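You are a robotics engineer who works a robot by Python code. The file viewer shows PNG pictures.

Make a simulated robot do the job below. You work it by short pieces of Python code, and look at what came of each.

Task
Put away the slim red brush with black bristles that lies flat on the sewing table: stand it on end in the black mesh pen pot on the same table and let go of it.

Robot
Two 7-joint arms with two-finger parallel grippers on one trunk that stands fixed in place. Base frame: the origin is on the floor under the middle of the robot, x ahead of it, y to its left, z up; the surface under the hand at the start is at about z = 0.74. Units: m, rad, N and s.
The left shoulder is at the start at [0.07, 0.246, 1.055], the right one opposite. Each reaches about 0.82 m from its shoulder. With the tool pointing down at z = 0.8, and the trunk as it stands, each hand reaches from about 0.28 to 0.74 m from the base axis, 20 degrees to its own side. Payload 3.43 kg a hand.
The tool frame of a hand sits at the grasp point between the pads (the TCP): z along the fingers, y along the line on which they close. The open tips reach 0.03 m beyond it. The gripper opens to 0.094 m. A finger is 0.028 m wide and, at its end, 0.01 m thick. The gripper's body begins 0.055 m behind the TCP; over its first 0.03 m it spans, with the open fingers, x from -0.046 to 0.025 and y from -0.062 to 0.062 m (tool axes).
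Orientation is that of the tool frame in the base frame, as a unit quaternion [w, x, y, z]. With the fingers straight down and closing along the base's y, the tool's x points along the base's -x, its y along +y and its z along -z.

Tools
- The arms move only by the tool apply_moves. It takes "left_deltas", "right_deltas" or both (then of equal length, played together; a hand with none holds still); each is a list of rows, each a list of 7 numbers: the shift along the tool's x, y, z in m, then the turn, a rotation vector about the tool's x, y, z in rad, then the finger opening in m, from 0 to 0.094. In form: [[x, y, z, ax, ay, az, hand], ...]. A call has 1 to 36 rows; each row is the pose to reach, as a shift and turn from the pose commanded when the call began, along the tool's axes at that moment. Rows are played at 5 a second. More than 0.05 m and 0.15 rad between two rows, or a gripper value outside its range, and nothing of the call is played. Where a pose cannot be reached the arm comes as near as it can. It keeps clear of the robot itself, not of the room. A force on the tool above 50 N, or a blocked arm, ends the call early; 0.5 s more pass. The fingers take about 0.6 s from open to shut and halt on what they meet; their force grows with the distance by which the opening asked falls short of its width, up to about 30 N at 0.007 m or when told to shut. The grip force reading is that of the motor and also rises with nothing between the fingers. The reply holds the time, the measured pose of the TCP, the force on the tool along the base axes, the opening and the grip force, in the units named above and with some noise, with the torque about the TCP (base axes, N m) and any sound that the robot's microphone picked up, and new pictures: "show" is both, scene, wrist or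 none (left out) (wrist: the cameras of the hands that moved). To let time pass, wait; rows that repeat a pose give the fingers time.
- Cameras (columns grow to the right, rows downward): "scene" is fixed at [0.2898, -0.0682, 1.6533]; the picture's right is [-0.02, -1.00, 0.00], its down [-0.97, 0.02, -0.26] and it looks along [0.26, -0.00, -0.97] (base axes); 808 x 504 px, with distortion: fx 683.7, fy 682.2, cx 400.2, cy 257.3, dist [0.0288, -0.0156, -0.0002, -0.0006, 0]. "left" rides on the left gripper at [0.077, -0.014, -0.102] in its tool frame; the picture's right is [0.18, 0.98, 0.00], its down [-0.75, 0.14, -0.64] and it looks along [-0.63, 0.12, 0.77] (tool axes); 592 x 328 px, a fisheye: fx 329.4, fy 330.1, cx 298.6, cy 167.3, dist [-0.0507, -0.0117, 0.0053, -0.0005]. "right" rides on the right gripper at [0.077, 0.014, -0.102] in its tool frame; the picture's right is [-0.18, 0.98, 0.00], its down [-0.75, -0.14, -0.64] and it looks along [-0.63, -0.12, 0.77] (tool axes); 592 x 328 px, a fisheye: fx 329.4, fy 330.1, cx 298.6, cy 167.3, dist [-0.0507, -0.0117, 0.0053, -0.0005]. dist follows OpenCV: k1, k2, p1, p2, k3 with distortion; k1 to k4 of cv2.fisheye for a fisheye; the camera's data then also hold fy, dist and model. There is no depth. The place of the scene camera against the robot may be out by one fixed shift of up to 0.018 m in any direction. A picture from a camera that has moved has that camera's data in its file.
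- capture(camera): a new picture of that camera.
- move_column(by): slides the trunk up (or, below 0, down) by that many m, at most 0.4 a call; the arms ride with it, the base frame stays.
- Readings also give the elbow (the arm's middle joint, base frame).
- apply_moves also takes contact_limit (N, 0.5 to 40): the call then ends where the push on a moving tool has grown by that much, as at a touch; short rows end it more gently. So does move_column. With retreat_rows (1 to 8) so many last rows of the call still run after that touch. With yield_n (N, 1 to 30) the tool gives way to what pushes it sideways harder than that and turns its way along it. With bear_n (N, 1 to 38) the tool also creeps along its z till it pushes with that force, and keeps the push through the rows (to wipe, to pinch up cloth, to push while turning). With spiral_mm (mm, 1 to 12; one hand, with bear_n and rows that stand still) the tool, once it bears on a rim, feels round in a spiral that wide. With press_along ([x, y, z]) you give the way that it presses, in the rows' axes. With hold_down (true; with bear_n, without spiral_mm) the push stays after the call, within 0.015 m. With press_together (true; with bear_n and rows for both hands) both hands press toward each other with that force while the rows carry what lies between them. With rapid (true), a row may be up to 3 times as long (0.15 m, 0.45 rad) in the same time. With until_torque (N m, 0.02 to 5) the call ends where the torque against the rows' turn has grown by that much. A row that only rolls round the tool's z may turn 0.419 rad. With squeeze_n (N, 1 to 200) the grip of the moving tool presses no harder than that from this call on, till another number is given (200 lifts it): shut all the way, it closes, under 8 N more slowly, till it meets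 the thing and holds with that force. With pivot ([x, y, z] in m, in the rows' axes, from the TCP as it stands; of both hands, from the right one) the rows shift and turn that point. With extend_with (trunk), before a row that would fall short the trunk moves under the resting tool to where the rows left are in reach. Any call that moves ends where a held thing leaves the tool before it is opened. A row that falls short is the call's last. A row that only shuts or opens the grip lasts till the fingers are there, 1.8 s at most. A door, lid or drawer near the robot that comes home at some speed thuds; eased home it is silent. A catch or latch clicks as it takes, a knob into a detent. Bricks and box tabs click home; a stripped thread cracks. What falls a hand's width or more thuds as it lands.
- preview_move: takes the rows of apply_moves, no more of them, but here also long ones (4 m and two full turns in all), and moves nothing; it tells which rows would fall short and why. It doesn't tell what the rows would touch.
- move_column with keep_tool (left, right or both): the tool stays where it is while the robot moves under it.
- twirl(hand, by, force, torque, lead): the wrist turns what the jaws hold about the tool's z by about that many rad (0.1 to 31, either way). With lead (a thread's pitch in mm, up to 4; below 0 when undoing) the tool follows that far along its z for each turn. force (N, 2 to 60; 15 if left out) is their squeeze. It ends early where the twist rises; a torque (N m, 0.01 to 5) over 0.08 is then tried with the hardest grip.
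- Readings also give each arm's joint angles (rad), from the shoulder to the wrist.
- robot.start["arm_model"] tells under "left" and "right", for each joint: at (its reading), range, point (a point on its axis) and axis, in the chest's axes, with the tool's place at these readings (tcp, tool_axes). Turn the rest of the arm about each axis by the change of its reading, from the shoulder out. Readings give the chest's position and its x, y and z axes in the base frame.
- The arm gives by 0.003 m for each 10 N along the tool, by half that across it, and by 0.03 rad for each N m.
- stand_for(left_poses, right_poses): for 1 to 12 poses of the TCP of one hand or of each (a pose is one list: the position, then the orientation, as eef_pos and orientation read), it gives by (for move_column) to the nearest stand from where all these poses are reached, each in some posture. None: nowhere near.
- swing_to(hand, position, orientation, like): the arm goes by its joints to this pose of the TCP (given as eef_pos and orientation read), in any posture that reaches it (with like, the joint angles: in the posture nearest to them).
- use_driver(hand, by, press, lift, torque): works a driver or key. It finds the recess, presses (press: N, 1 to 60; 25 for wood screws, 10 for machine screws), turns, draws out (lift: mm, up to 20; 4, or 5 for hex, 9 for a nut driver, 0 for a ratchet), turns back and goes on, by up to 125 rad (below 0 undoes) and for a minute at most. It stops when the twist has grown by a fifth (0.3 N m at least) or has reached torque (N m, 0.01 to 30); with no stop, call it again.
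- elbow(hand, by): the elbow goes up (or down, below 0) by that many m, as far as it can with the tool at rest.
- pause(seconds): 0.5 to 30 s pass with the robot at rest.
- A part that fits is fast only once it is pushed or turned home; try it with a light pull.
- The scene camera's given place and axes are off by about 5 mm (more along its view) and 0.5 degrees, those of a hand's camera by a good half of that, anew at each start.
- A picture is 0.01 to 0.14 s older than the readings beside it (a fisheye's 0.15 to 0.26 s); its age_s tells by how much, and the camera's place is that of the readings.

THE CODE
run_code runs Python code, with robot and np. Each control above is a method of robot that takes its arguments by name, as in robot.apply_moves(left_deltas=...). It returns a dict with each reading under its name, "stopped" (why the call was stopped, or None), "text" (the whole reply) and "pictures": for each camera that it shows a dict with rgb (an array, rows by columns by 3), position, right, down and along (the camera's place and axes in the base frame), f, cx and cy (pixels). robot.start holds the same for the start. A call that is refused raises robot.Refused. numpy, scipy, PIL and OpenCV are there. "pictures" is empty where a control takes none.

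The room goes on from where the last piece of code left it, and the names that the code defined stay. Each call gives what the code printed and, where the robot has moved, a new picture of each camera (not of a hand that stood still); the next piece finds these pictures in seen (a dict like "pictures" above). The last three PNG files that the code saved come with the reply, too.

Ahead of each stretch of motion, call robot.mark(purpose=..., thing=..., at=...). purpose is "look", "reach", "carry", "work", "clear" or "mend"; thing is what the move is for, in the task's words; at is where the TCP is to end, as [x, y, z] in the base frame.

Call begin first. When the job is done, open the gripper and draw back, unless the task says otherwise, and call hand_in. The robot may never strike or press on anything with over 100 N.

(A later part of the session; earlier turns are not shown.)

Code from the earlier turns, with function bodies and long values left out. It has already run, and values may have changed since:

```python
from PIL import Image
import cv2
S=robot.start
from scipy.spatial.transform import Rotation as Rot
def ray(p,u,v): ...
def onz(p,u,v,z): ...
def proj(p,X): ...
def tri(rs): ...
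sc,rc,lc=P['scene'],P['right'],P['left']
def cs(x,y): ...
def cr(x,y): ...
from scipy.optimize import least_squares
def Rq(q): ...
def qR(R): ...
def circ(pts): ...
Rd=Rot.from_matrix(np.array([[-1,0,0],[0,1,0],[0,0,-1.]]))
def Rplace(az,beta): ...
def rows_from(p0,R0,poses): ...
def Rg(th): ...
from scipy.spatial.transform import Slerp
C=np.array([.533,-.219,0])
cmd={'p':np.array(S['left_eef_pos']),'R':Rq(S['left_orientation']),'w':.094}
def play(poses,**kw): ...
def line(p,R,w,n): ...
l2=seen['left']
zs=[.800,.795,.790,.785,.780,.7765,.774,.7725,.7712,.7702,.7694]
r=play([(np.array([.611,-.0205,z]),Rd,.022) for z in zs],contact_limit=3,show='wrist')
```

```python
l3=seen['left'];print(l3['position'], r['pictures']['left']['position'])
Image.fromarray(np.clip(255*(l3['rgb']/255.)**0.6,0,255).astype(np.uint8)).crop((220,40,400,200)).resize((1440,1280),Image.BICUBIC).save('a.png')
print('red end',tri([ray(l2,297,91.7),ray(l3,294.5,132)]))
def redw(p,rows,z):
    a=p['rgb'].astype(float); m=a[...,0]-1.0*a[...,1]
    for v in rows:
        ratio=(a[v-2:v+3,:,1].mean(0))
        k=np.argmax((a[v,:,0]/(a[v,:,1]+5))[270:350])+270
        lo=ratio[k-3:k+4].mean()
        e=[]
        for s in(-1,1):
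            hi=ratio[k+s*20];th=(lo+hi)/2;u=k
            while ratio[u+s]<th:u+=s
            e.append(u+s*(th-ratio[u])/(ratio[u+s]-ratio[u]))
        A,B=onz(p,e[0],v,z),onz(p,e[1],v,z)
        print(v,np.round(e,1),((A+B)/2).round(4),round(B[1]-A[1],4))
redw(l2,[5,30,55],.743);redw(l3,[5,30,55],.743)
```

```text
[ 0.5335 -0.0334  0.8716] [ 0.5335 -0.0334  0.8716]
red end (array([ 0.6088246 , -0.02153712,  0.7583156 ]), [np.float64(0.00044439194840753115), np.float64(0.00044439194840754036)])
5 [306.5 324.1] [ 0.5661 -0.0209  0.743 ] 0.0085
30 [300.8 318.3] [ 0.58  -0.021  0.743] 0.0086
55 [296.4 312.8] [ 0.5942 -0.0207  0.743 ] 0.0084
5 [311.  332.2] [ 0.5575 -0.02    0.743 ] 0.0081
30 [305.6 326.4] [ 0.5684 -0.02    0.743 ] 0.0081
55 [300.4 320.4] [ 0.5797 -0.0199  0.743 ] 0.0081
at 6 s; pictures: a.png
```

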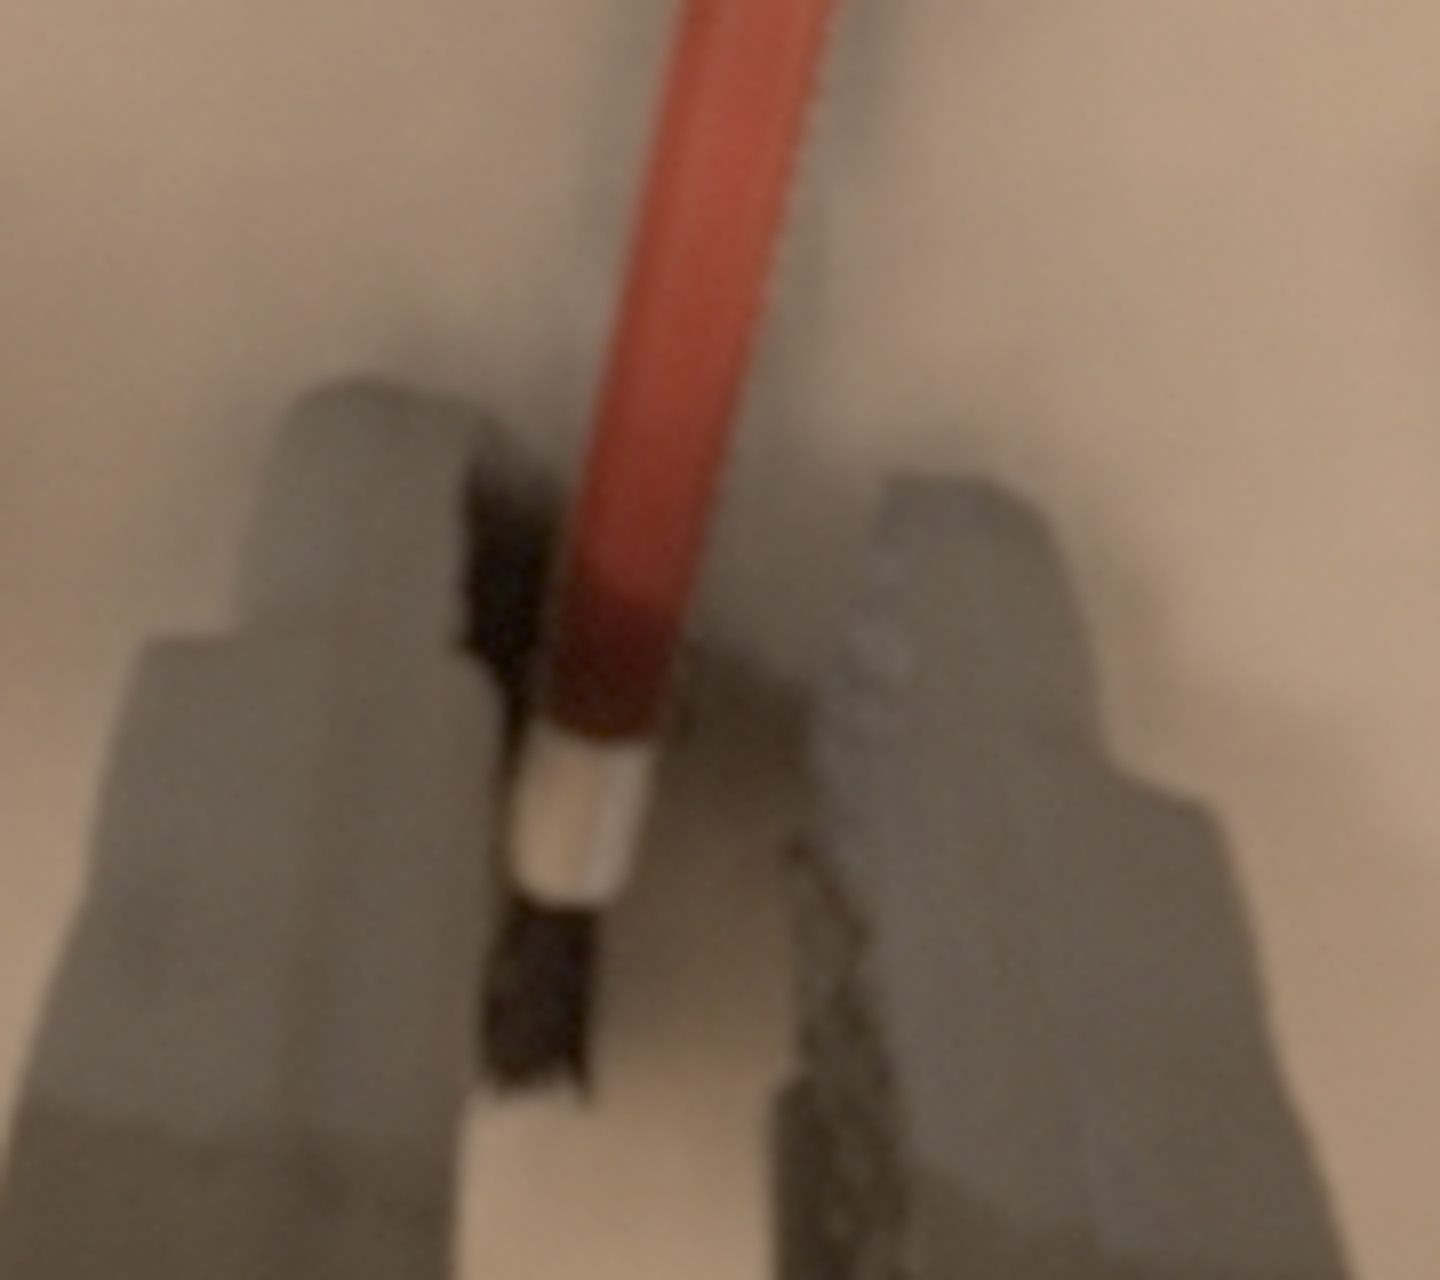

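```python
def tooldir(p,R,u,v): return R.inv().apply(ray(p,u,v)[1])
co=np.array([.077,-.014,-.102])
def tips(p,R,a,b,w):
    da,db=tooldir(p,R,*a),tooldir(p,R,*b);da/=da[2];db/=db[2]
    t=w/(db[1]-da[1]);print((co+t*da).round(4),(co+t*db).round(4))
tips(lc,Rd,(60+555/4-.4,50+118/4-.4),(60+1375/4-.4,50+255/4-.4),.0939)
tips(l2,Rd,(220+350/8-.44,700/8-.44),(220+1003/8-.44,813/8-.44),.0345)
a=dict(l2,position=np.array([.535,-.034,.907]));b=dict(l3,position=np.array([.534,-.0345,.8714]))
print(tri([ray(a,297,91.7),ray(b,294.3,132)]),tri([ray(a,288,133),ray(b,286,176)]))
print(tri([ray(a,297,91.7),ray(b,294.3,132),ray(rc,*cr(1121,304)),ray(lc,221.2,17.6)]))
print(tri([ray(a,288,133),ray(b,286,176),ray(rc,*cr(1116,405)),ray(lc,219.0,37.5)]))
```

```text
[ 0.0132 -0.0465  0.0254] [0.013  0.0474 0.0254]
[ 0.0161 -0.0173  0.0192] [0.0159 0.0172 0.0192]
(array([ 0.61053231, -0.02142359,  0.75614512]), [np.float64(0.0006437707645677497), np.float64(0.0006437707645677358)]) (array([ 0.63973431, -0.02079167,  0.75147116]), [np.float64(0.00017039771018838122), np.float64(0.0001703977101883777)])
(array([ 0.61712286, -0.02025278,  0.74405104]), [np.float64(0.0007745746156975298), np.float64(0.001388571038178891), np.float64(0.0005578375024058833), np.float64(0.00045716321554064795)])
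(array([ 0.64530055, -0.02021664,  0.74379477]), [np.float64(0.0004408383533104332), np.float64(0.0009202843971159615), np.float64(0.0005834185577290697), np.float64(0.0002825722036809538)])
at 6 s; pictures: none, as the robot has not moved
```

```python
robot.mark(purpose='reach',thing='slim red brush',at=[.611,-.0205,.767])
zs=np.arange(.7687,.7635,-.0007)
r=play([(np.array([.611,-.0205,z]),Rd,.022) for z in zs],contact_limit=2.5)
```

```text
clock: 7.0
left_eef_pos: [0.6118, -0.0181, 0.7697]
left_orientation: [0.001, 0.001, 1.0, 0.0]
left_contact_force: [0.5, 0.3, 0.1]
left_torque: [0.04, -0.01, 0.0]
left_grip_width: 0.0221
left_grip_force: 0.0
left_joint angles: [1.759, -0.321, 0.433, 0.667, -0.035, -1.33, 0.953]
left_elbow: [0.3425, 0.1454, 1.0746]
right_eef_pos: [0.5046, -0.3216, 1.1406]
right_orientation: [0.0, 0.001, 1.0, 0.001]
right_contact_force: [-1.0, -1.2, -0.2]
right_torque: [0.0, 0.0, -0.01]
right_grip_width: 0.0938
right_grip_force: 0.1
right_joint angles: [2.386, 0.86, 1.204, 1.382, 1.042, 2.506, 2.662]
right_elbow: [0.2211, -0.4478, 1.2031]
left joints allow a turn about the tool's z of: [4.189, -1.396]
trunk travel left (down, up): [-0.635, 0.205]
chest position: [-0.0005, -0.0, 1.0545]
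chest axes: [[1.0, 0.0, -0.0001], [0.0, 1.0, 0.0002], [0.0001, -0.0002, 1.0]]
stopped in row 4 (left hand): the force on the tool changed by as much as was asked; the commanded pose now lies on the row's line, as far along as the tool got
at 7 s; pictures: scene
```

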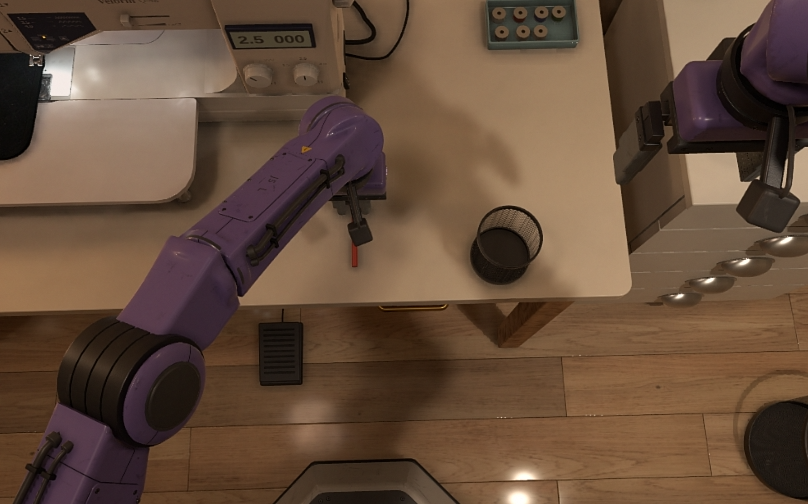

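```python
cmd['p']=np.array([.6112,-.019,.7695]);cmd['R']=Rd
robot.mark(purpose='reach',thing='slim red brush',at=list(cmd['p']))
r=play([(cmd['p'],Rd,0.0)],squeeze_n=15,show='wrist')
```

```text
clock: 8.2
left_eef_pos: [0.6109, -0.0202, 0.7694]
left_orientation: [0.0, 0.001, 1.0, 0.0]
left_contact_force: [-0.6, 0.7, 0.9]
left_mean force: [-0.05, 0.08, 0.52]
left_torque: [0.03, 0.01, 0.02]
left_grip_width: 0.0069
left_grip_force: 18.4
left_joint angles: [1.754, -0.325, 0.433, 0.66, -0.033, -1.335, 0.955]
left_elbow: [0.3409, 0.1423, 1.0781]
right_eef_pos: [0.5046, -0.3214, 1.1407]
right_orientation: [0.0, 0.001, 1.0, 0.0]
right_contact_force: [0.4, 0.3, -0.4]
right_mean force: [0.15, 0.13, -0.28]
right_torque: [0.0, 0.03, 0.0]
right_grip_width: 0.0938
right_grip_force: 0.0
right_joint angles: [2.386, 0.86, 1.204, 1.382, 1.042, 2.506, 2.662]
right_elbow: [0.2211, -0.4478, 1.2031]
left joints allow a turn about the tool's z of: [4.189, -1.396]
trunk travel left (down, up): [-0.635, 0.205]
chest position: [-0.0005, -0.0, 1.0546]
chest axes: [[1.0, 0.0, -0.0001], [0.0, 1.0, 0.0001], [0.0001, -0.0001, 1.0]]
at 8 s; pictures: scene, left
```

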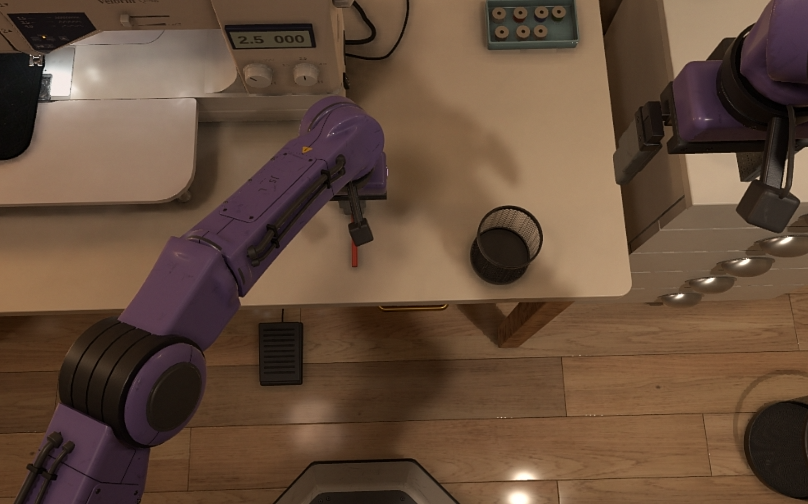

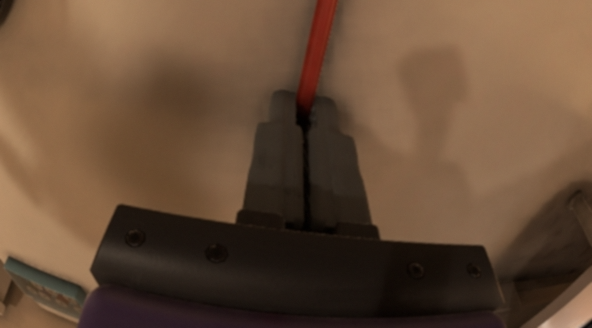

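```python
lgrip=seen['left']
M=S['arm_model']['left']
def fk(q):
    R=Rot.identity();t=np.zeros(3);pts=[]
    for i in range(7):
        p=np.array(M['point'][i]);pts.append(R.apply(p)+t)
        Ri=Rot.from_rotvec(np.array(M['axis'][i])*(q[i]-M['at'][i]))
        t=R.apply(p-Ri.apply(p))+t;R=R*Ri
    return R.apply(M['tcp'])+t+[0,0,1.055],R*Rot.from_matrix(np.array(M['tool_axes']).T),np.array(pts)+[0,0,1.055]
def ik(q0,p,R):
    def f(q):
        a,b,_=fk(q);return np.r_[(a-p)*100,(b*R.inv()).as_rotvec()*30,(q-q0)*.3]
    rg=np.array(M['range']);return least_squares(f,q0,bounds=(rg[:,0],rg[:,1])).x
G=np.array([0,0,.026]);F=np.array([.090,0,.026])
def plan(az,beta=19,n=22):
    R=Rplace(az,beta); d=Rot.from_euler('z',az,degrees=True).apply([1,0,0])
    t=C+[0,0,.831]+.023*d-R.apply(G); up=t+[0,0,.11]
    sl=Slerp([0,1],Rot.concatenate([Rd,R]));a=cmd['p']
    c1=a+[0,0,.15];c2=up+[0.01,0.03,.035]
    poses=[]
    for i in range(1,n+1):
        u=i/n;s=u*u*(3-2*u)
        p=(1-s)**3*a+3*(1-s)**2*s*c1+3*(1-s)*s*s*c2+s**3*up
        k=np.clip((u-.14)/.84,0,1);k=k*k*(3-2*k)
        poses.append((p,sl(k),0.))
    return poses,t,R
for az in(-15,-20,-28,-62,-70,-80):
    poses,t,R=plan(az)
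    full=poses+[(t+[0,0,.05],R,0),(t,R,0),(t-R.apply([0,0,.04])+[0,0,.02],R,.02),(t-R.apply([0,0,.08])+[0,0,.08],R,.02)]
    q=np.array(r['left_joint angles']);Q=[q]
    for p,Rr,_ in full: q=ik(q,p,Rr);Q.append(q)
    Q=np.array(Q)
    print(az,robot.preview_move(left_deltas=rows_from(cmd['p'],cmd['R'],full))['text'],'travel',np.abs(np.diff(Q,axis=0)).sum(0).round(2),'min|q6|',np.abs(Q[:,5]).min().round(2),Q[-3].round(2))
poses,t,R=plan(-20)
for p,Rr,_ in poses: print(p.round(3),(p+Rr.apply(F)).round(3),(p+Rr.apply([.107,-.014,-.115])).round(3))
```

```text
-15 every row is in reach travel [1.65 0.26 0.85 1.3  2.51 1.57 1.59] min|q6| 0.74 [ 1.73 -0.4   0.96  1.32 -2.25 -1.38  2.48]
-20 every row is in reach travel [1.65 0.29 0.79 1.36 2.55 1.56 1.64] min|q6| 0.66 [ 1.81 -0.4   0.9   1.37 -2.3  -1.25  2.51]
-28 every row is in reach travel [1.67 0.33 0.7  1.45 2.66 1.6  1.78] min|q6| 0.5 [ 1.91 -0.4   0.81  1.43 -2.43 -1.07  2.58]
-62 every row is in reach travel [1.43 0.56 0.56 1.47 0.9  2.2  1.15] min|q6| 0.05 [ 2.05 -0.4   0.52  1.44 -0.83  0.69 -0.08]
-70 every row is in reach travel [1.54 0.69 0.73 1.43 1.33 1.82 1.28] min|q6| 0.02 [ 1.72 -0.04  0.92  1.37 -1.19  0.31 -0.19]
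-80 every row is in reach travel [1.83 0.81 1.18 1.39 0.9  1.38 2.1 ] min|q6| 0.2 [ 1.26  0.12  1.52  1.25 -0.85 -0.32 -0.89]
[ 0.611 -0.019  0.772] [ 0.521 -0.019  0.746] [ 0.504 -0.033  0.887]
[ 0.611 -0.019  0.78 ] [ 0.521 -0.019  0.754] [ 0.504 -0.033  0.895]
[ 0.611 -0.02   0.792] [ 0.521 -0.02   0.766] [ 0.504 -0.034  0.907]
[ 0.61  -0.023  0.807] [ 0.52  -0.023  0.78 ] [ 0.502 -0.036  0.921]
[ 0.608 -0.027  0.824] [ 0.519 -0.026  0.795] [ 0.497 -0.039  0.935]
[ 0.605 -0.034  0.843] [ 0.517 -0.033  0.81 ] [ 0.489 -0.044  0.949]
[ 0.601 -0.044  0.862] [ 0.516 -0.042  0.824] [ 0.478 -0.051  0.961]
[ 0.596 -0.057  0.881] [ 0.514 -0.053  0.837] [ 0.466 -0.06   0.971]
[ 0.59  -0.072  0.899] [ 0.511 -0.068  0.848] [ 0.453 -0.072  0.978]
[ 0.583 -0.089  0.915] [ 0.509 -0.084  0.857] [ 0.44  -0.085  0.981]
[ 0.575 -0.107  0.929] [ 0.508 -0.102  0.864] [ 0.427 -0.099  0.981]
[ 0.567 -0.126  0.94 ] [ 0.507 -0.12   0.869] [ 0.415 -0.113  0.977]
[ 0.56  -0.145  0.949] [ 0.507 -0.139  0.871] [ 0.405 -0.127  0.97 ]
[ 0.553 -0.162  0.954] [ 0.508 -0.156  0.872] [ 0.397 -0.14   0.96 ]
[ 0.547 -0.177  0.958] [ 0.51  -0.172  0.872] [ 0.392 -0.152  0.949]
[ 0.542 -0.19   0.959] [ 0.513 -0.185  0.87 ] [ 0.389 -0.162  0.936]
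[ 0.538 -0.2    0.958] [ 0.516 -0.196  0.867] [ 0.388 -0.169  0.923]
[ 0.535 -0.208  0.956] [ 0.52  -0.204  0.864] [ 0.388 -0.175  0.91 ]
[ 0.533 -0.213  0.954] [ 0.523 -0.21   0.861] [ 0.389 -0.178  0.9  ]
[ 0.532 -0.216  0.952] [ 0.526 -0.214  0.858] [ 0.391 -0.181  0.892]
[ 0.532 -0.218  0.95 ] [ 0.527 -0.216  0.857] [ 0.392 -0.182  0.887]
[ 0.532 -0.218  0.949] [ 0.527 -0.217  0.856] [ 0.392 -0.183  0.886]
at 8 s; pictures: scene
```

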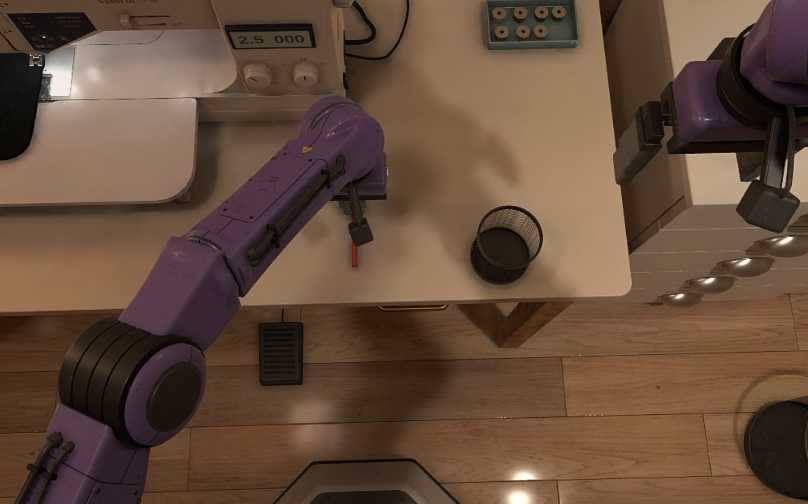

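```python
poses,tP,RP=plan(-20)
robot.mark(purpose='carry',thing='slim red brush',at=list(tP))
r=play(poses,show='both')
rp=robot.capture(camera='right')['pictures']['right']
Image.fromarray(rp['rgb']).crop((300,0,500,100)).resize((1400,700),Image.BICUBIC).save('b.png')
Image.fromarray(r['pictures']['scene']['rgb']).crop((420,140,620,340)).resize((1200,1200),Image.BICUBIC).save('a.png')
```

```text
clock: 14.5
left_eef_pos: [0.5316, -0.2193, 0.9477]
left_orientation: [0.572, 0.141, 0.802, -0.101]
left_contact_force: [-0.1, -0.4, -0.5]
left_torque: [0.02, -0.03, -0.05]
left_grip_width: 0.0069
left_grip_force: 17.7
left_joint angles: [1.794, -0.192, 1.262, 1.487, -2.251, -1.391, 2.189]
left_elbow: [0.3415, 0.1624, 1.1084]
right_eef_pos: [0.5047, -0.3214, 1.1407]
right_orientation: [0.0, 0.001, 1.0, 0.0]
right_contact_force: [-0.4, 0.3, 0.2]
right_torque: [-0.02, 0.01, 0.01]
right_grip_width: 0.0938
right_grip_force: 0.2
right_joint angles: [2.388, 0.862, 1.201, 1.384, 1.047, 2.501, 2.665]
right_elbow: [0.2211, -0.4477, 1.1994]
left joints allow a turn about the tool's z of: [1.571, -1.396]
trunk travel left (down, up): [-0.635, 0.205]
chest position: [-0.0004, 0.0001, 1.0552]
chest axes: [[1.0, 0.0, -0.0002], [0.0, 1.0, 0.0001], [0.0002, -0.0001, 1.0]]
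at 15 s; pictures: scene, left, b.png, a.png
```

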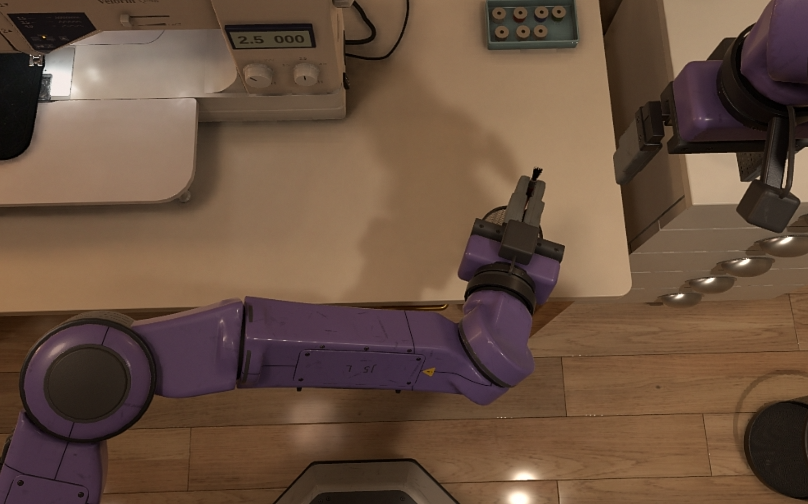

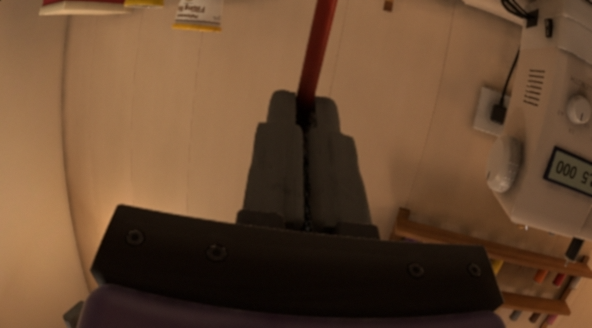

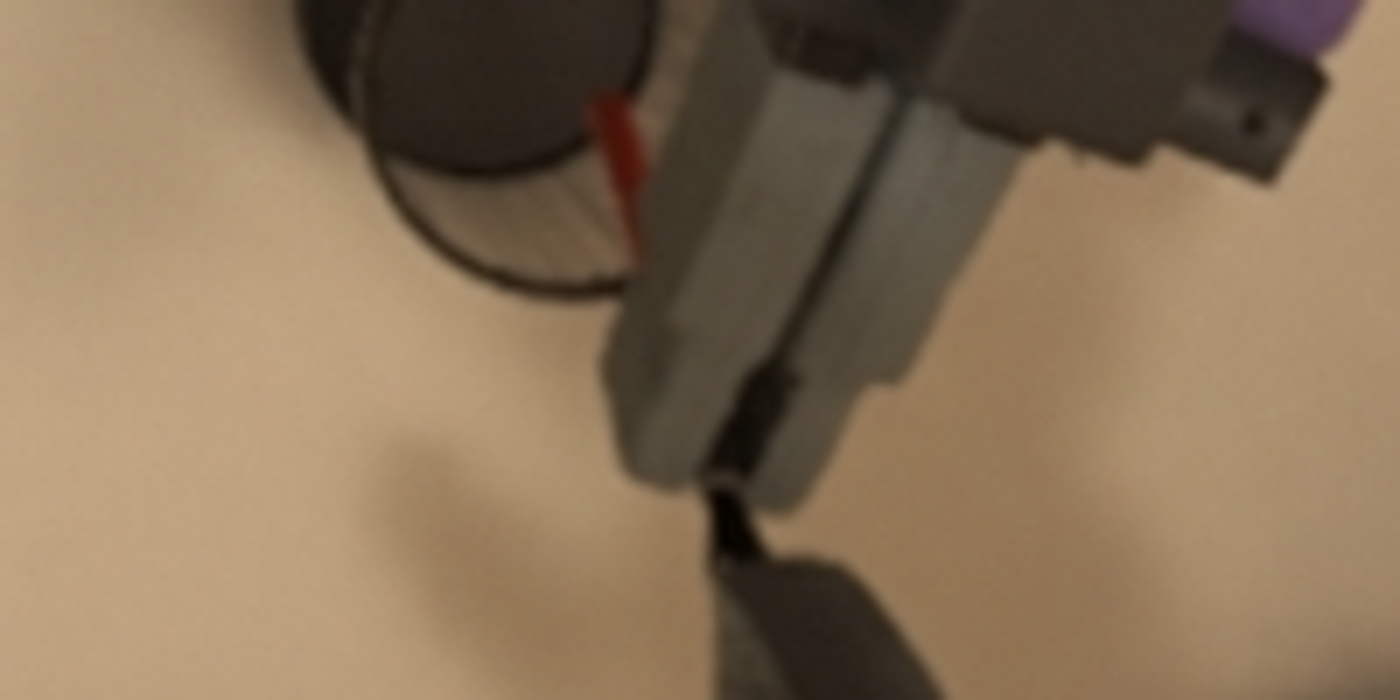

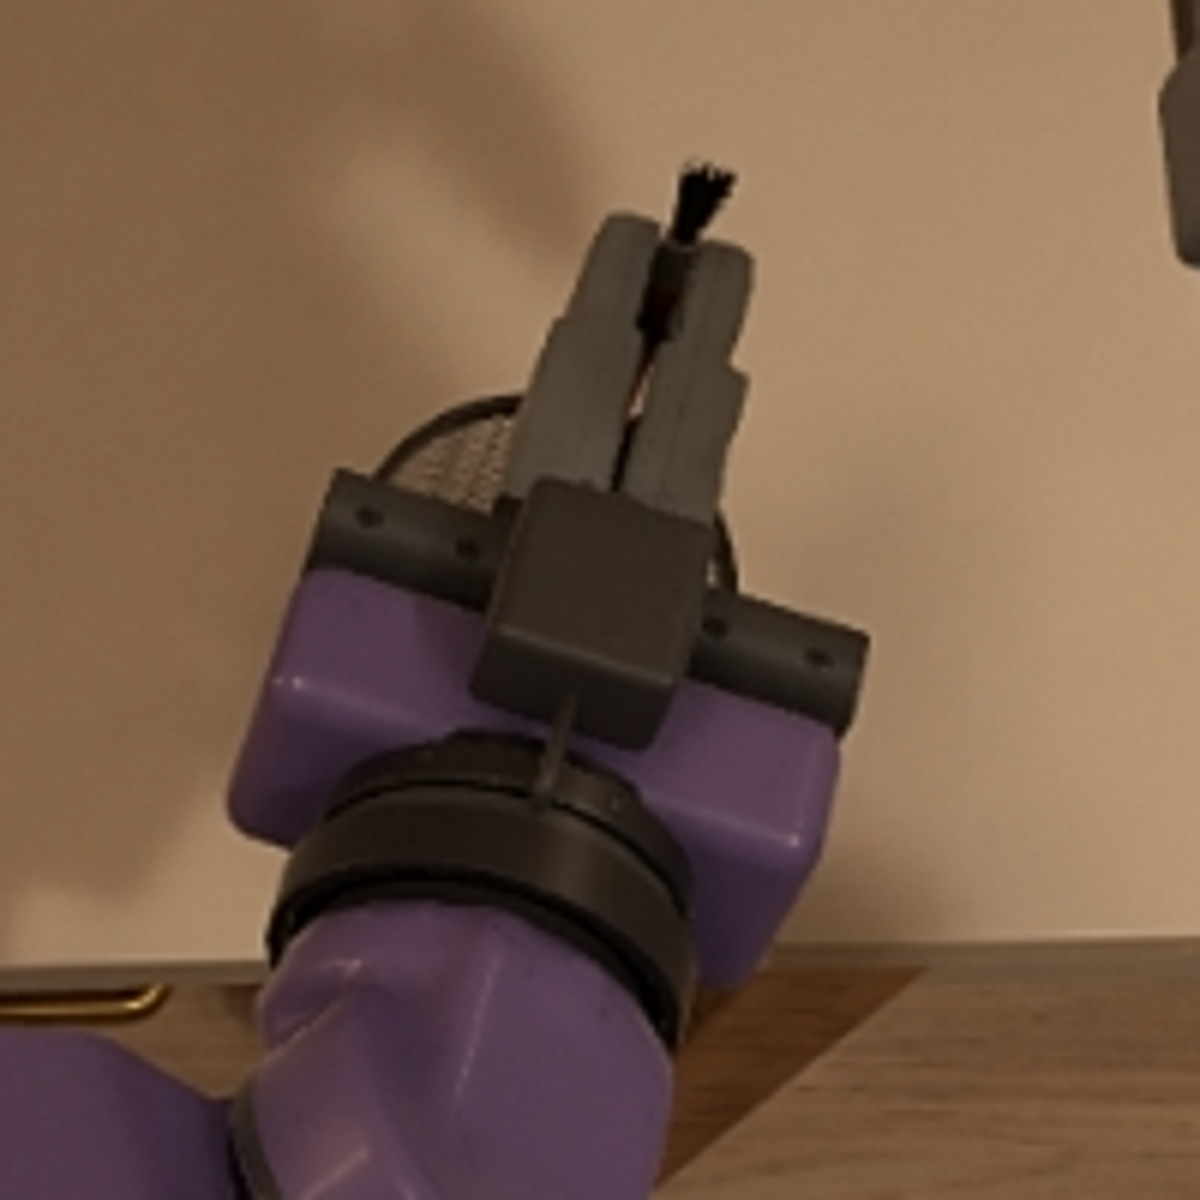

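```python
foot=cmd['p']+RP.apply(F);tip=cmd['p']+RP.apply([-.034,0,.026])
print('foot',foot,onz(rp,300+610/7-.43,103/7-.43,foot[2]))
print('tip',tip,onz(sc,420+708/6-.42,140+178/6-.42,tip[2]))
fer=cmd['p']+RP.apply([-.017,0,.026])
print('ferrule',fer,onz(sc,420+682/6-.42,140+238/6-.42,fer[2]),onz(rp,300+724/7-.43,490/7-.43,fer[2]))
print(robot.preview_move(left_deltas=rows_from(cmd['p'],cmd['R'],[(tP+[0,0,.02],RP,0),(tP-[0,0,.004],RP,0),(tP-RP.apply([0,0,.02])+[0,0,.012],RP,.02),(tP-RP.apply([0,0,.06])+[0,0,.10],RP,.02)]))['text'])
```

```text
foot [ 0.52707887 -0.21684489  0.85590333] [ 0.52817561 -0.21737163  0.85590333]
tip [ 0.56501469 -0.23065239  0.97314763] [ 0.56411209 -0.21956275  0.97314763]
ferrule [ 0.55981381 -0.22875943  0.95707382] [ 0.55906938 -0.21764541  0.95707382] [ 0.55891324 -0.2285849   0.95707382]
every row is in reach
at 15 s; pictures: scene
```

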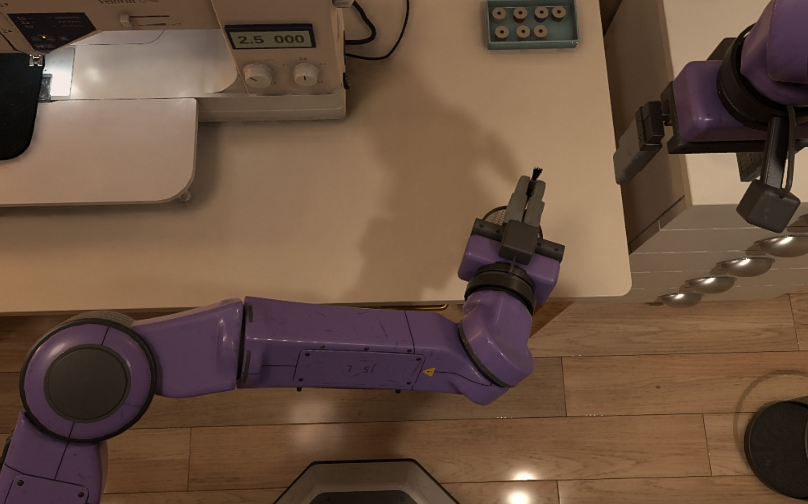

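```python
robot.mark(purpose='carry',thing='slim red brush',at=list(tP))
r=play(line(tP+[0,-.0005,.012],RP,0.,10),show='both')
```

```text
clock: 16.9
left_eef_pos: [0.532, -0.2204, 0.8529]
left_orientation: [0.572, 0.142, 0.802, -0.102]
left_contact_force: [-0.5, -0.8, -0.1]
left_torque: [0.04, 0.02, -0.01]
left_grip_width: 0.0069
left_grip_force: 19.0
left_joint angles: [1.635, -0.269, 1.101, 1.382, -2.421, -1.351, 2.323]
left_elbow: [0.3421, 0.1411, 1.0586]
right_eef_pos: [0.5047, -0.3216, 1.1407]
right_orientation: [0.0, 0.001, 1.0, 0.0]
right_contact_force: [0.3, -0.5, -0.5]
right_torque: [0.01, -0.05, 0.04]
right_grip_width: 0.0938
right_grip_force: 0.2
right_joint angles: [2.389, 0.86, 1.199, 1.382, 1.047, 2.503, 2.663]
right_elbow: [0.2211, -0.4477, 1.1994]
left joints allow a turn about the tool's z of: [0.873, -1.047]
trunk travel left (down, up): [-0.635, 0.205]
chest position: [-0.0004, -0.0001, 1.0548]
chest axes: [[1.0, 0.0, -0.0002], [0.0, 1.0, 0.0003], [0.0002, -0.0003, 1.0]]
at 17 s; pictures: scene, left
```

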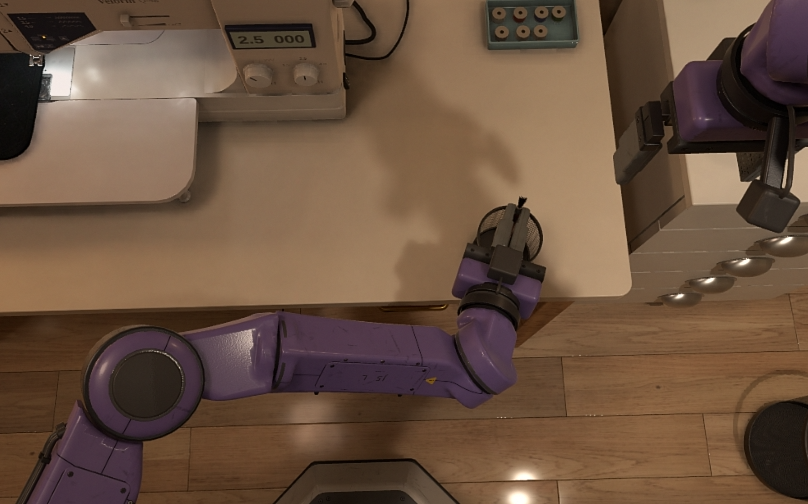

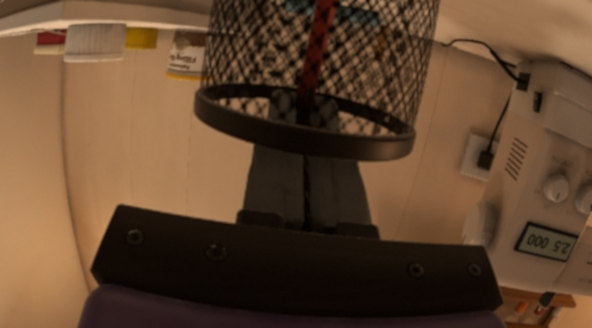

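```python
l5=seen['left'];print(l5['position'],cmd['p']+RP.apply(co),cmd['p'])
l5c=dict(l5,position=cmd['p']+RP.apply(co))
im=cv2.resize(np.clip(255*(l5['rgb']/255.)**0.6,0,255).astype(np.uint8)[40:240,170:450],None,fx=6,fy=6,interpolation=cv2.INTER_CUBIC)
th=np.linspace(0,2*np.pi,60)
ring=np.c_[C[0]+.0415*np.cos(th),C[1]+.0415*np.sin(th),0*th+.83]
for u,v in proj(l5c,ring): cv2.circle(im,(int((u-170+.5)*6),int((v-40+.5)*6)),3,(0,255,0),-1)
Image.fromarray(im).save('a.png')
for z in(.03,.015,0,-.015,-.03,-.04): print(z,(cmd['p']+RP.apply([.014,0,z])).round(4))
```

```text
[ 0.4125 -0.1926  0.8121] [ 0.41254014 -0.19055468  0.81186779] [ 0.53151201 -0.21895842  0.85146477]
0.03 [ 0.5539 -0.2271  0.8285]
0.015 [ 0.5406 -0.2223  0.8333]
0 [ 0.5272 -0.2174  0.8382]
-0.015 [ 0.5139 -0.2125  0.8431]
-0.03 [ 0.5006 -0.2077  0.848 ]
-0.04 [ 0.4917 -0.2045  0.8513]
at 17 s; pictures: a.png
```

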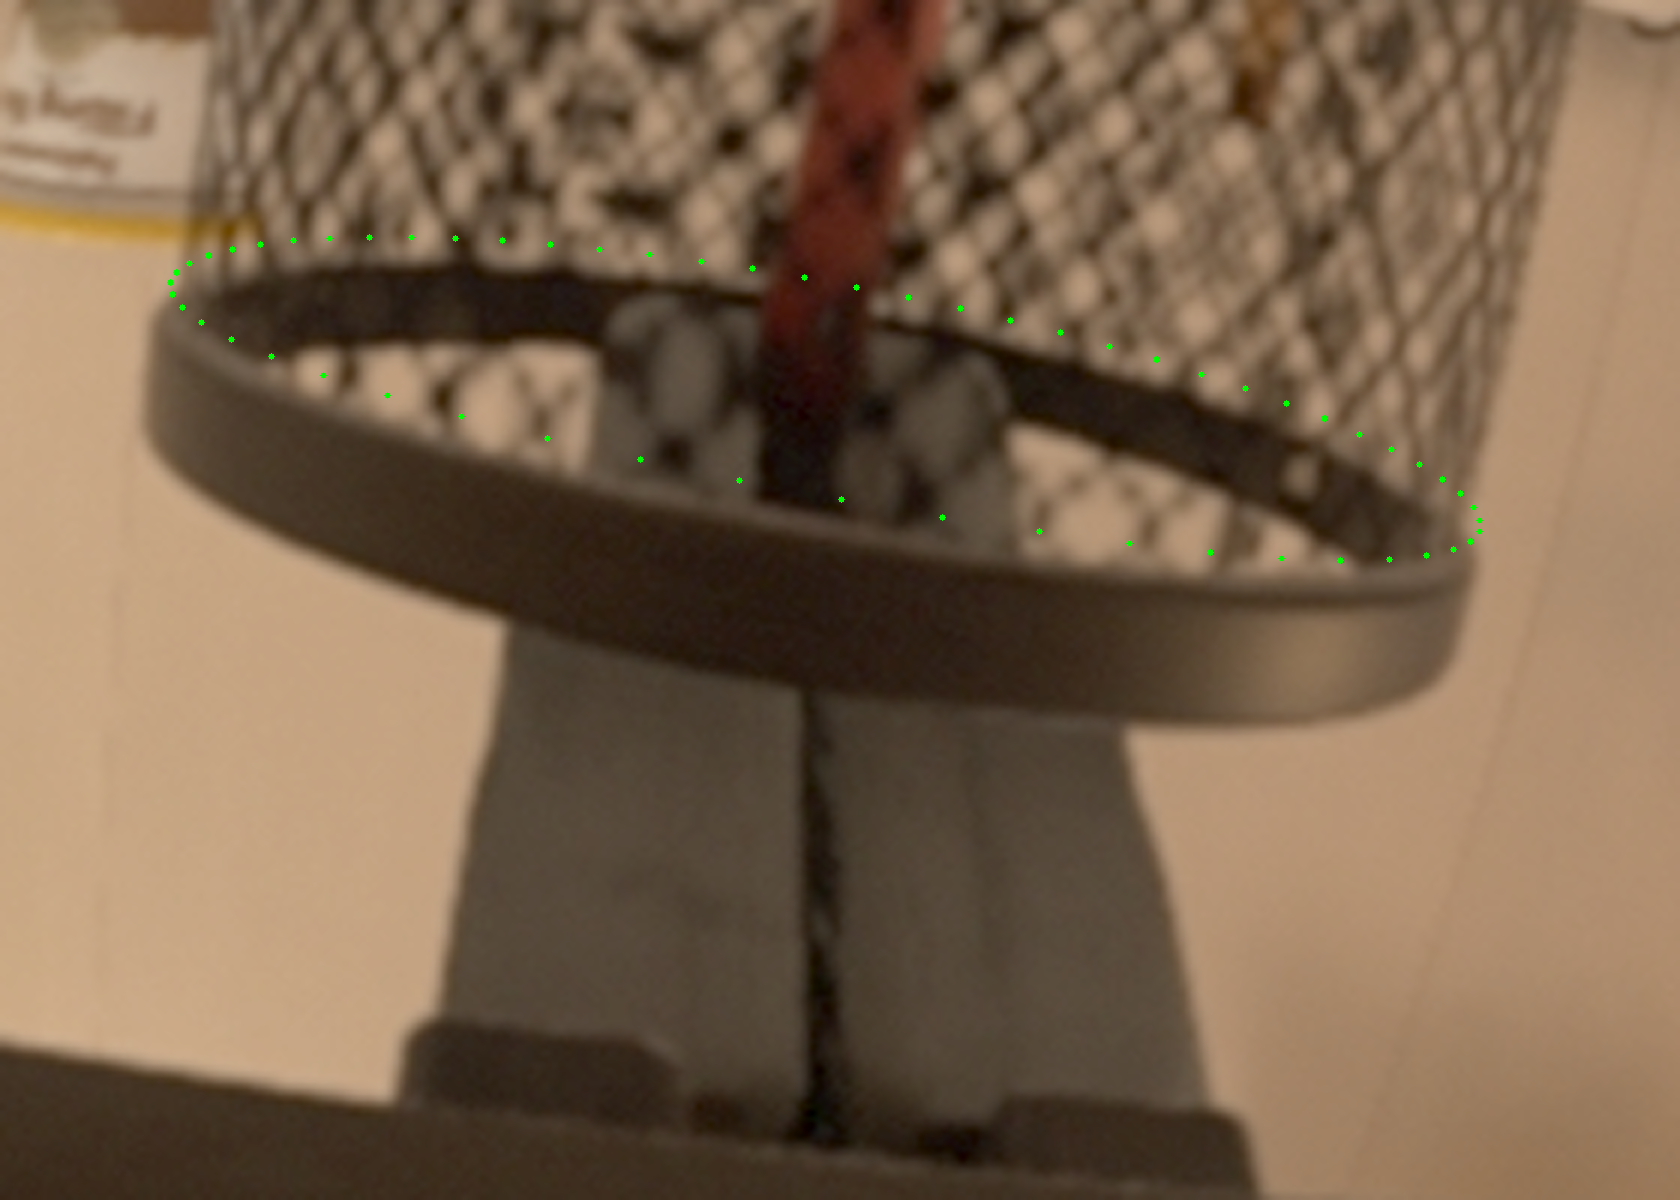

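```python
near=[(165,465),(250,530),(380,585),(500,622),(650,660),(800,688),(960,710),(1120,724),(1270,724),(1390,705),(1445,670)]
far=[(330,348),(450,338),(580,345),(1030,425),(1150,456),(1270,505),(1350,555)]
px=[(170+x/6-.5,40+y/6-.5) for x,y in near+far]
th=np.linspace(0,2*np.pi,4000)
from scipy.spatial import cKDTree
def res(x,rad):
    ring=np.c_[x[0]+rad*np.cos(th),x[1]+rad*np.sin(th),0*th+x[2]]
    a=cKDTree(proj(l5c,ring)).query(px[:len(near)])[0]
    ring=np.c_[x[0]+(rad-.003)*np.cos(th),x[1]+(rad-.003)*np.sin(th),0*th+x[2]]
    return np.r_[a,cKDTree(proj(l5c,ring)).query(px[len(near):])[0]]
for rad in(.0405,.0415):
    s=least_squares(res,[.533,-.219,.839],args=(rad,),diff_step=1e-4);print(rad,s.x.round(4),np.abs(s.fun).max().round(2))
```

```text
0.0405 [ 0.5262 -0.218   0.8365] 1.69
0.0415 [ 0.5291 -0.2187  0.8372] 1.7
at 17 s; pictures: none, as the robot has not moved
```

```python
tE=cmd['p']+[0,0,-.0095]
robot.mark(purpose='carry',thing='slim red brush',at=list(tE))
r=play(line(tE,RP,0.,4),contact_limit=2,show='wrist')
rp=robot.capture(camera='right')['pictures']['right']
Image.fromarray(rp['rgb']).crop((300,0,500,100)).resize((1400,700),Image.BICUBIC).save('b.png')
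```

```text
clock: 18.1
left_eef_pos: [0.5324, -0.2213, 0.8425]
left_orientation: [0.572, 0.141, 0.802, -0.101]
left_contact_force: [0.6, 0.1, 0.4]
left_torque: [0.02, -0.01, 0.01]
left_grip_width: 0.0069
left_grip_force: 18.5
left_joint angles: [1.618, -0.279, 1.084, 1.367, -2.435, -1.346, 2.337]
left_elbow: [0.3445, 0.1412, 1.0545]
right_eef_pos: [0.5047, -0.3215, 1.1407]
right_orientation: [0.0, 0.001, 1.0, 0.0]
right_contact_force: [0.2, 0.0, -0.9]
right_torque: [0.01, 0.02, 0.01]
right_grip_width: 0.0938
right_grip_force: 0.1
right_joint angles: [2.389, 0.86, 1.199, 1.382, 1.047, 2.503, 2.663]
right_elbow: [0.2211, -0.4477, 1.1994]
left joints allow a turn about the tool's z of: [0.873, -1.047]
trunk travel left (down, up): [-0.635, 0.205]
chest position: [-0.0004, -0.0, 1.0548]
chest axes: [[1.0, 0.0, -0.0002], [0.0, 1.0, 0.0002], [0.0002, -0.0002, 1.0]]
at 18 s; pictures: scene, left, b.png
```

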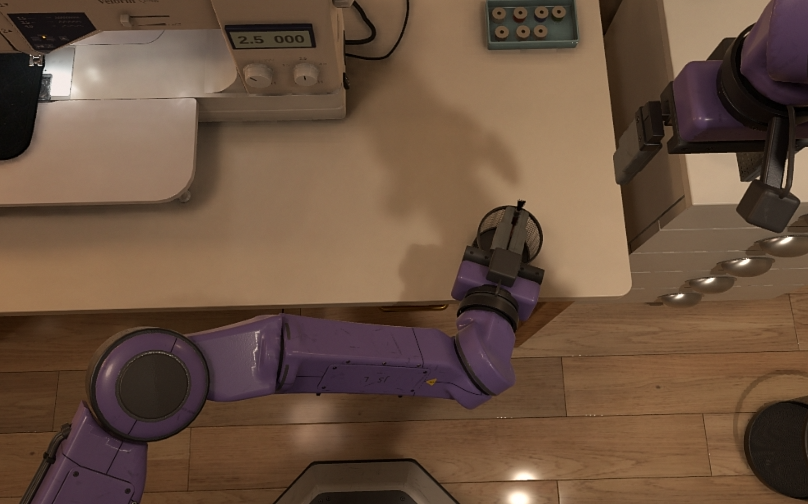

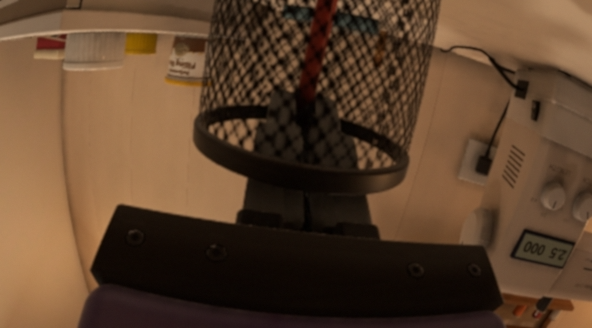

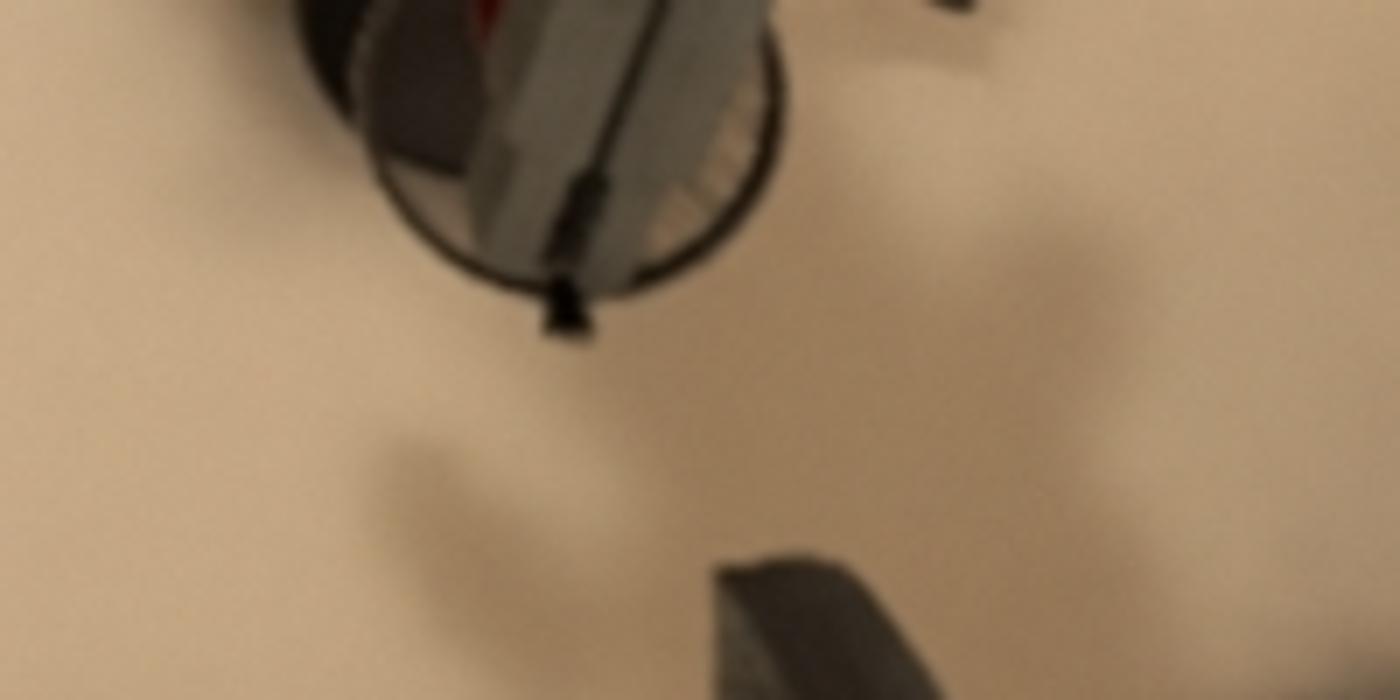

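```python
robot.mark(purpose='clear',thing='slim red brush',at=list(tE))
r=play([(tE,RP,.015)],show='wrist')
rp=robot.capture(camera='right')['pictures']['right']
Image.fromarray(rp['rgb']).crop((300,0,500,100)).resize((1400,700),Image.BICUBIC).save('b.png')
```

```text
clock: 18.6
left_eef_pos: [0.5316, -0.221, 0.843]
left_orientation: [0.572, 0.141, 0.802, -0.101]
left_contact_force: [-0.2, 0.8, 2.1]
left_mean force: [0.12, -0.11, 1.52]
left_torque: [0.01, 0.03, 0.0]
left_grip_width: 0.014
left_grip_force: 0.1
left_joint angles: [1.62, -0.279, 1.086, 1.367, -2.433, -1.346, 2.335]
left_elbow: [0.3445, 0.1412, 1.0545]
right_eef_pos: [0.5043, -0.3215, 1.1408]
right_orientation: [0.0, 0.001, 1.0, 0.0]
right_contact_force: [0.1, 0.1, 1.3]
right_mean force: [-0.02, 0.15, -0.22]
right_torque: [-0.01, -0.03, -0.01]
right_grip_width: 0.0938
right_grip_force: 0.1
right_joint angles: [2.389, 0.86, 1.199, 1.382, 1.047, 2.503, 2.663]
right_elbow: [0.2211, -0.4477, 1.1994]
left joints allow a turn about the tool's z of: [0.873, -1.047]
trunk travel left (down, up): [-0.635, 0.205]
chest position: [-0.0007, -0.0, 1.0548]
chest axes: [[1.0, 0.0, 0.0002], [0.0, 1.0, 0.0002], [-0.0002, -0.0002, 1.0]]
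at 19 s; pictures: scene, left, b.png
```

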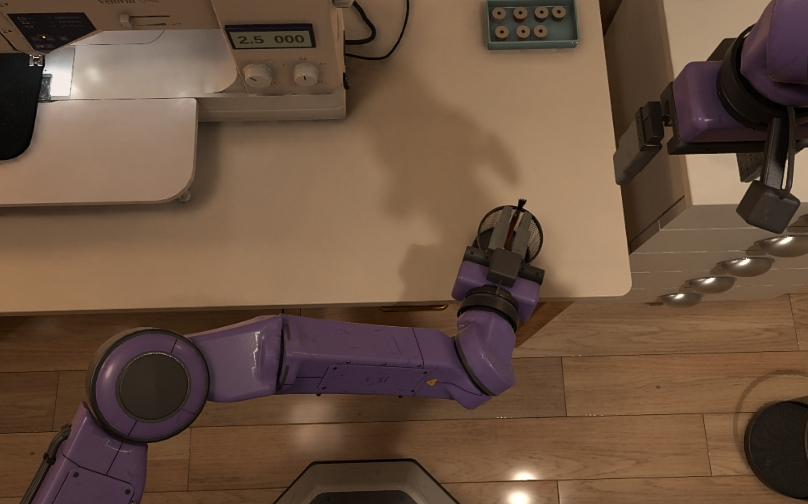

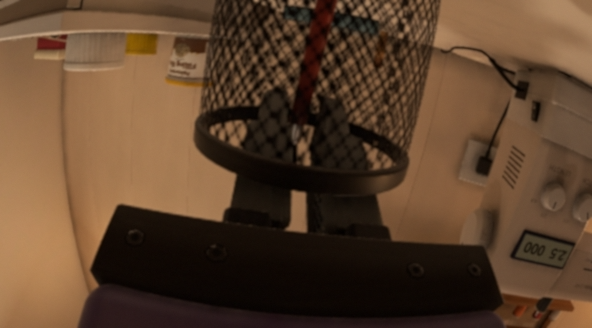

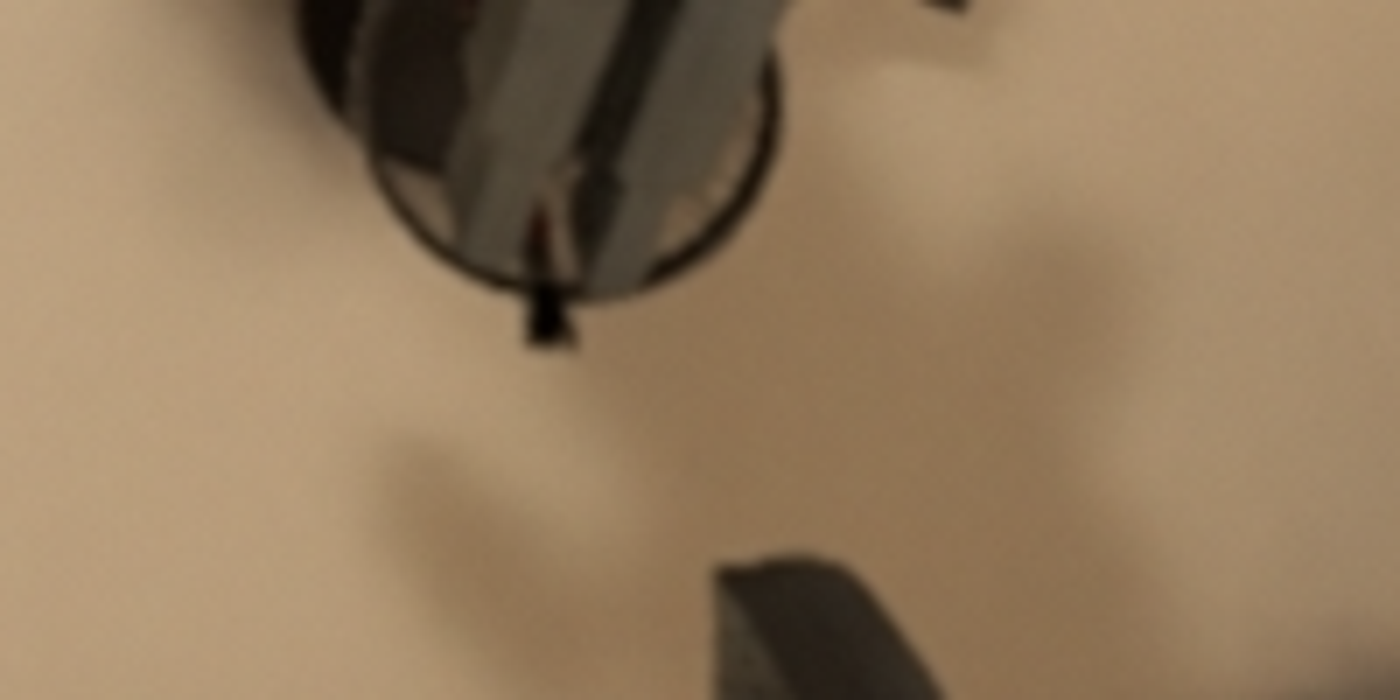

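```python
d=Rot.from_euler('z',-20,degrees=True).apply([1,0,0])
a=cmd['p'];c1=a+[0,0,.05]-.015*d;c2=a+[0,0,.10]-.04*d;e=np.array([.47,-.13,.97])
poses=[];n=12
for i in range(1,n+1):
    u=i/n;s=u*u*(3-2*u)
    p=(1-s)**3*a+3*(1-s)**2*s*c1+3*(1-s)*s*s*c2+s**3*e
    poses.append((p,RP,.015+(.09-.015)*float(np.clip((p[2]-.90)/.06,0,1))))
pv=robot.preview_move(left_deltas=rows_from(cmd['p'],cmd['R'],poses))['text'];print(pv)
if 'every row' in pv:
    robot.mark(purpose='clear',thing='slim red brush',at=list(e))
    r=play(poses,show='both')
    rp=robot.capture(camera='right')['pictures']['right']
    Image.fromarray(rp['rgb']).crop((300,0,500,100)).resize((1400,700),Image.BICUBIC).save('b.png')
    Image.fromarray(r['pictures']['scene']['rgb']).crop((320,160,580,320)).resize((1560,960),Image.BICUBIC).save('a.png')
```

```text
every row is in reach
clock: 21.6
left_eef_pos: [0.47, -0.1312, 0.9703]
left_orientation: [0.57, 0.141, 0.803, -0.101]
left_contact_force: [0.1, -0.1, 0.8]
left_torque: [0.0, -0.02, 0.01]
left_grip_width: 0.0897
left_grip_force: 0.1
left_joint angles: [1.88, 0.098, 1.304, 1.984, -2.168, -1.63, 2.344]
left_elbow: [0.349, 0.2491, 1.1364]
right_eef_pos: [0.5047, -0.3216, 1.1407]
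right_orientation: [0.0, 0.001, 1.0, 0.001]
right_contact_force: [-0.1, 0.1, -0.7]
right_torque: [0.02, -0.01, -0.01]
right_grip_width: 0.0938
right_grip_force: 0.1
right_joint angles: [2.388, 0.862, 1.201, 1.384, 1.047, 2.501, 2.665]
right_elbow: [0.2211, -0.4477, 1.1994]
left joints allow a turn about the tool's z of: [2.967, -1.571]
trunk travel left (down, up): [-0.635, 0.205]
chest position: [-0.0004, -0.0001, 1.0552]
chest axes: [[1.0, 0.0, -0.0002], [0.0, 1.0, 0.0003], [0.0002, -0.0003, 1.0]]
at 22 s; pictures: scene, left, b.png, a.png
```

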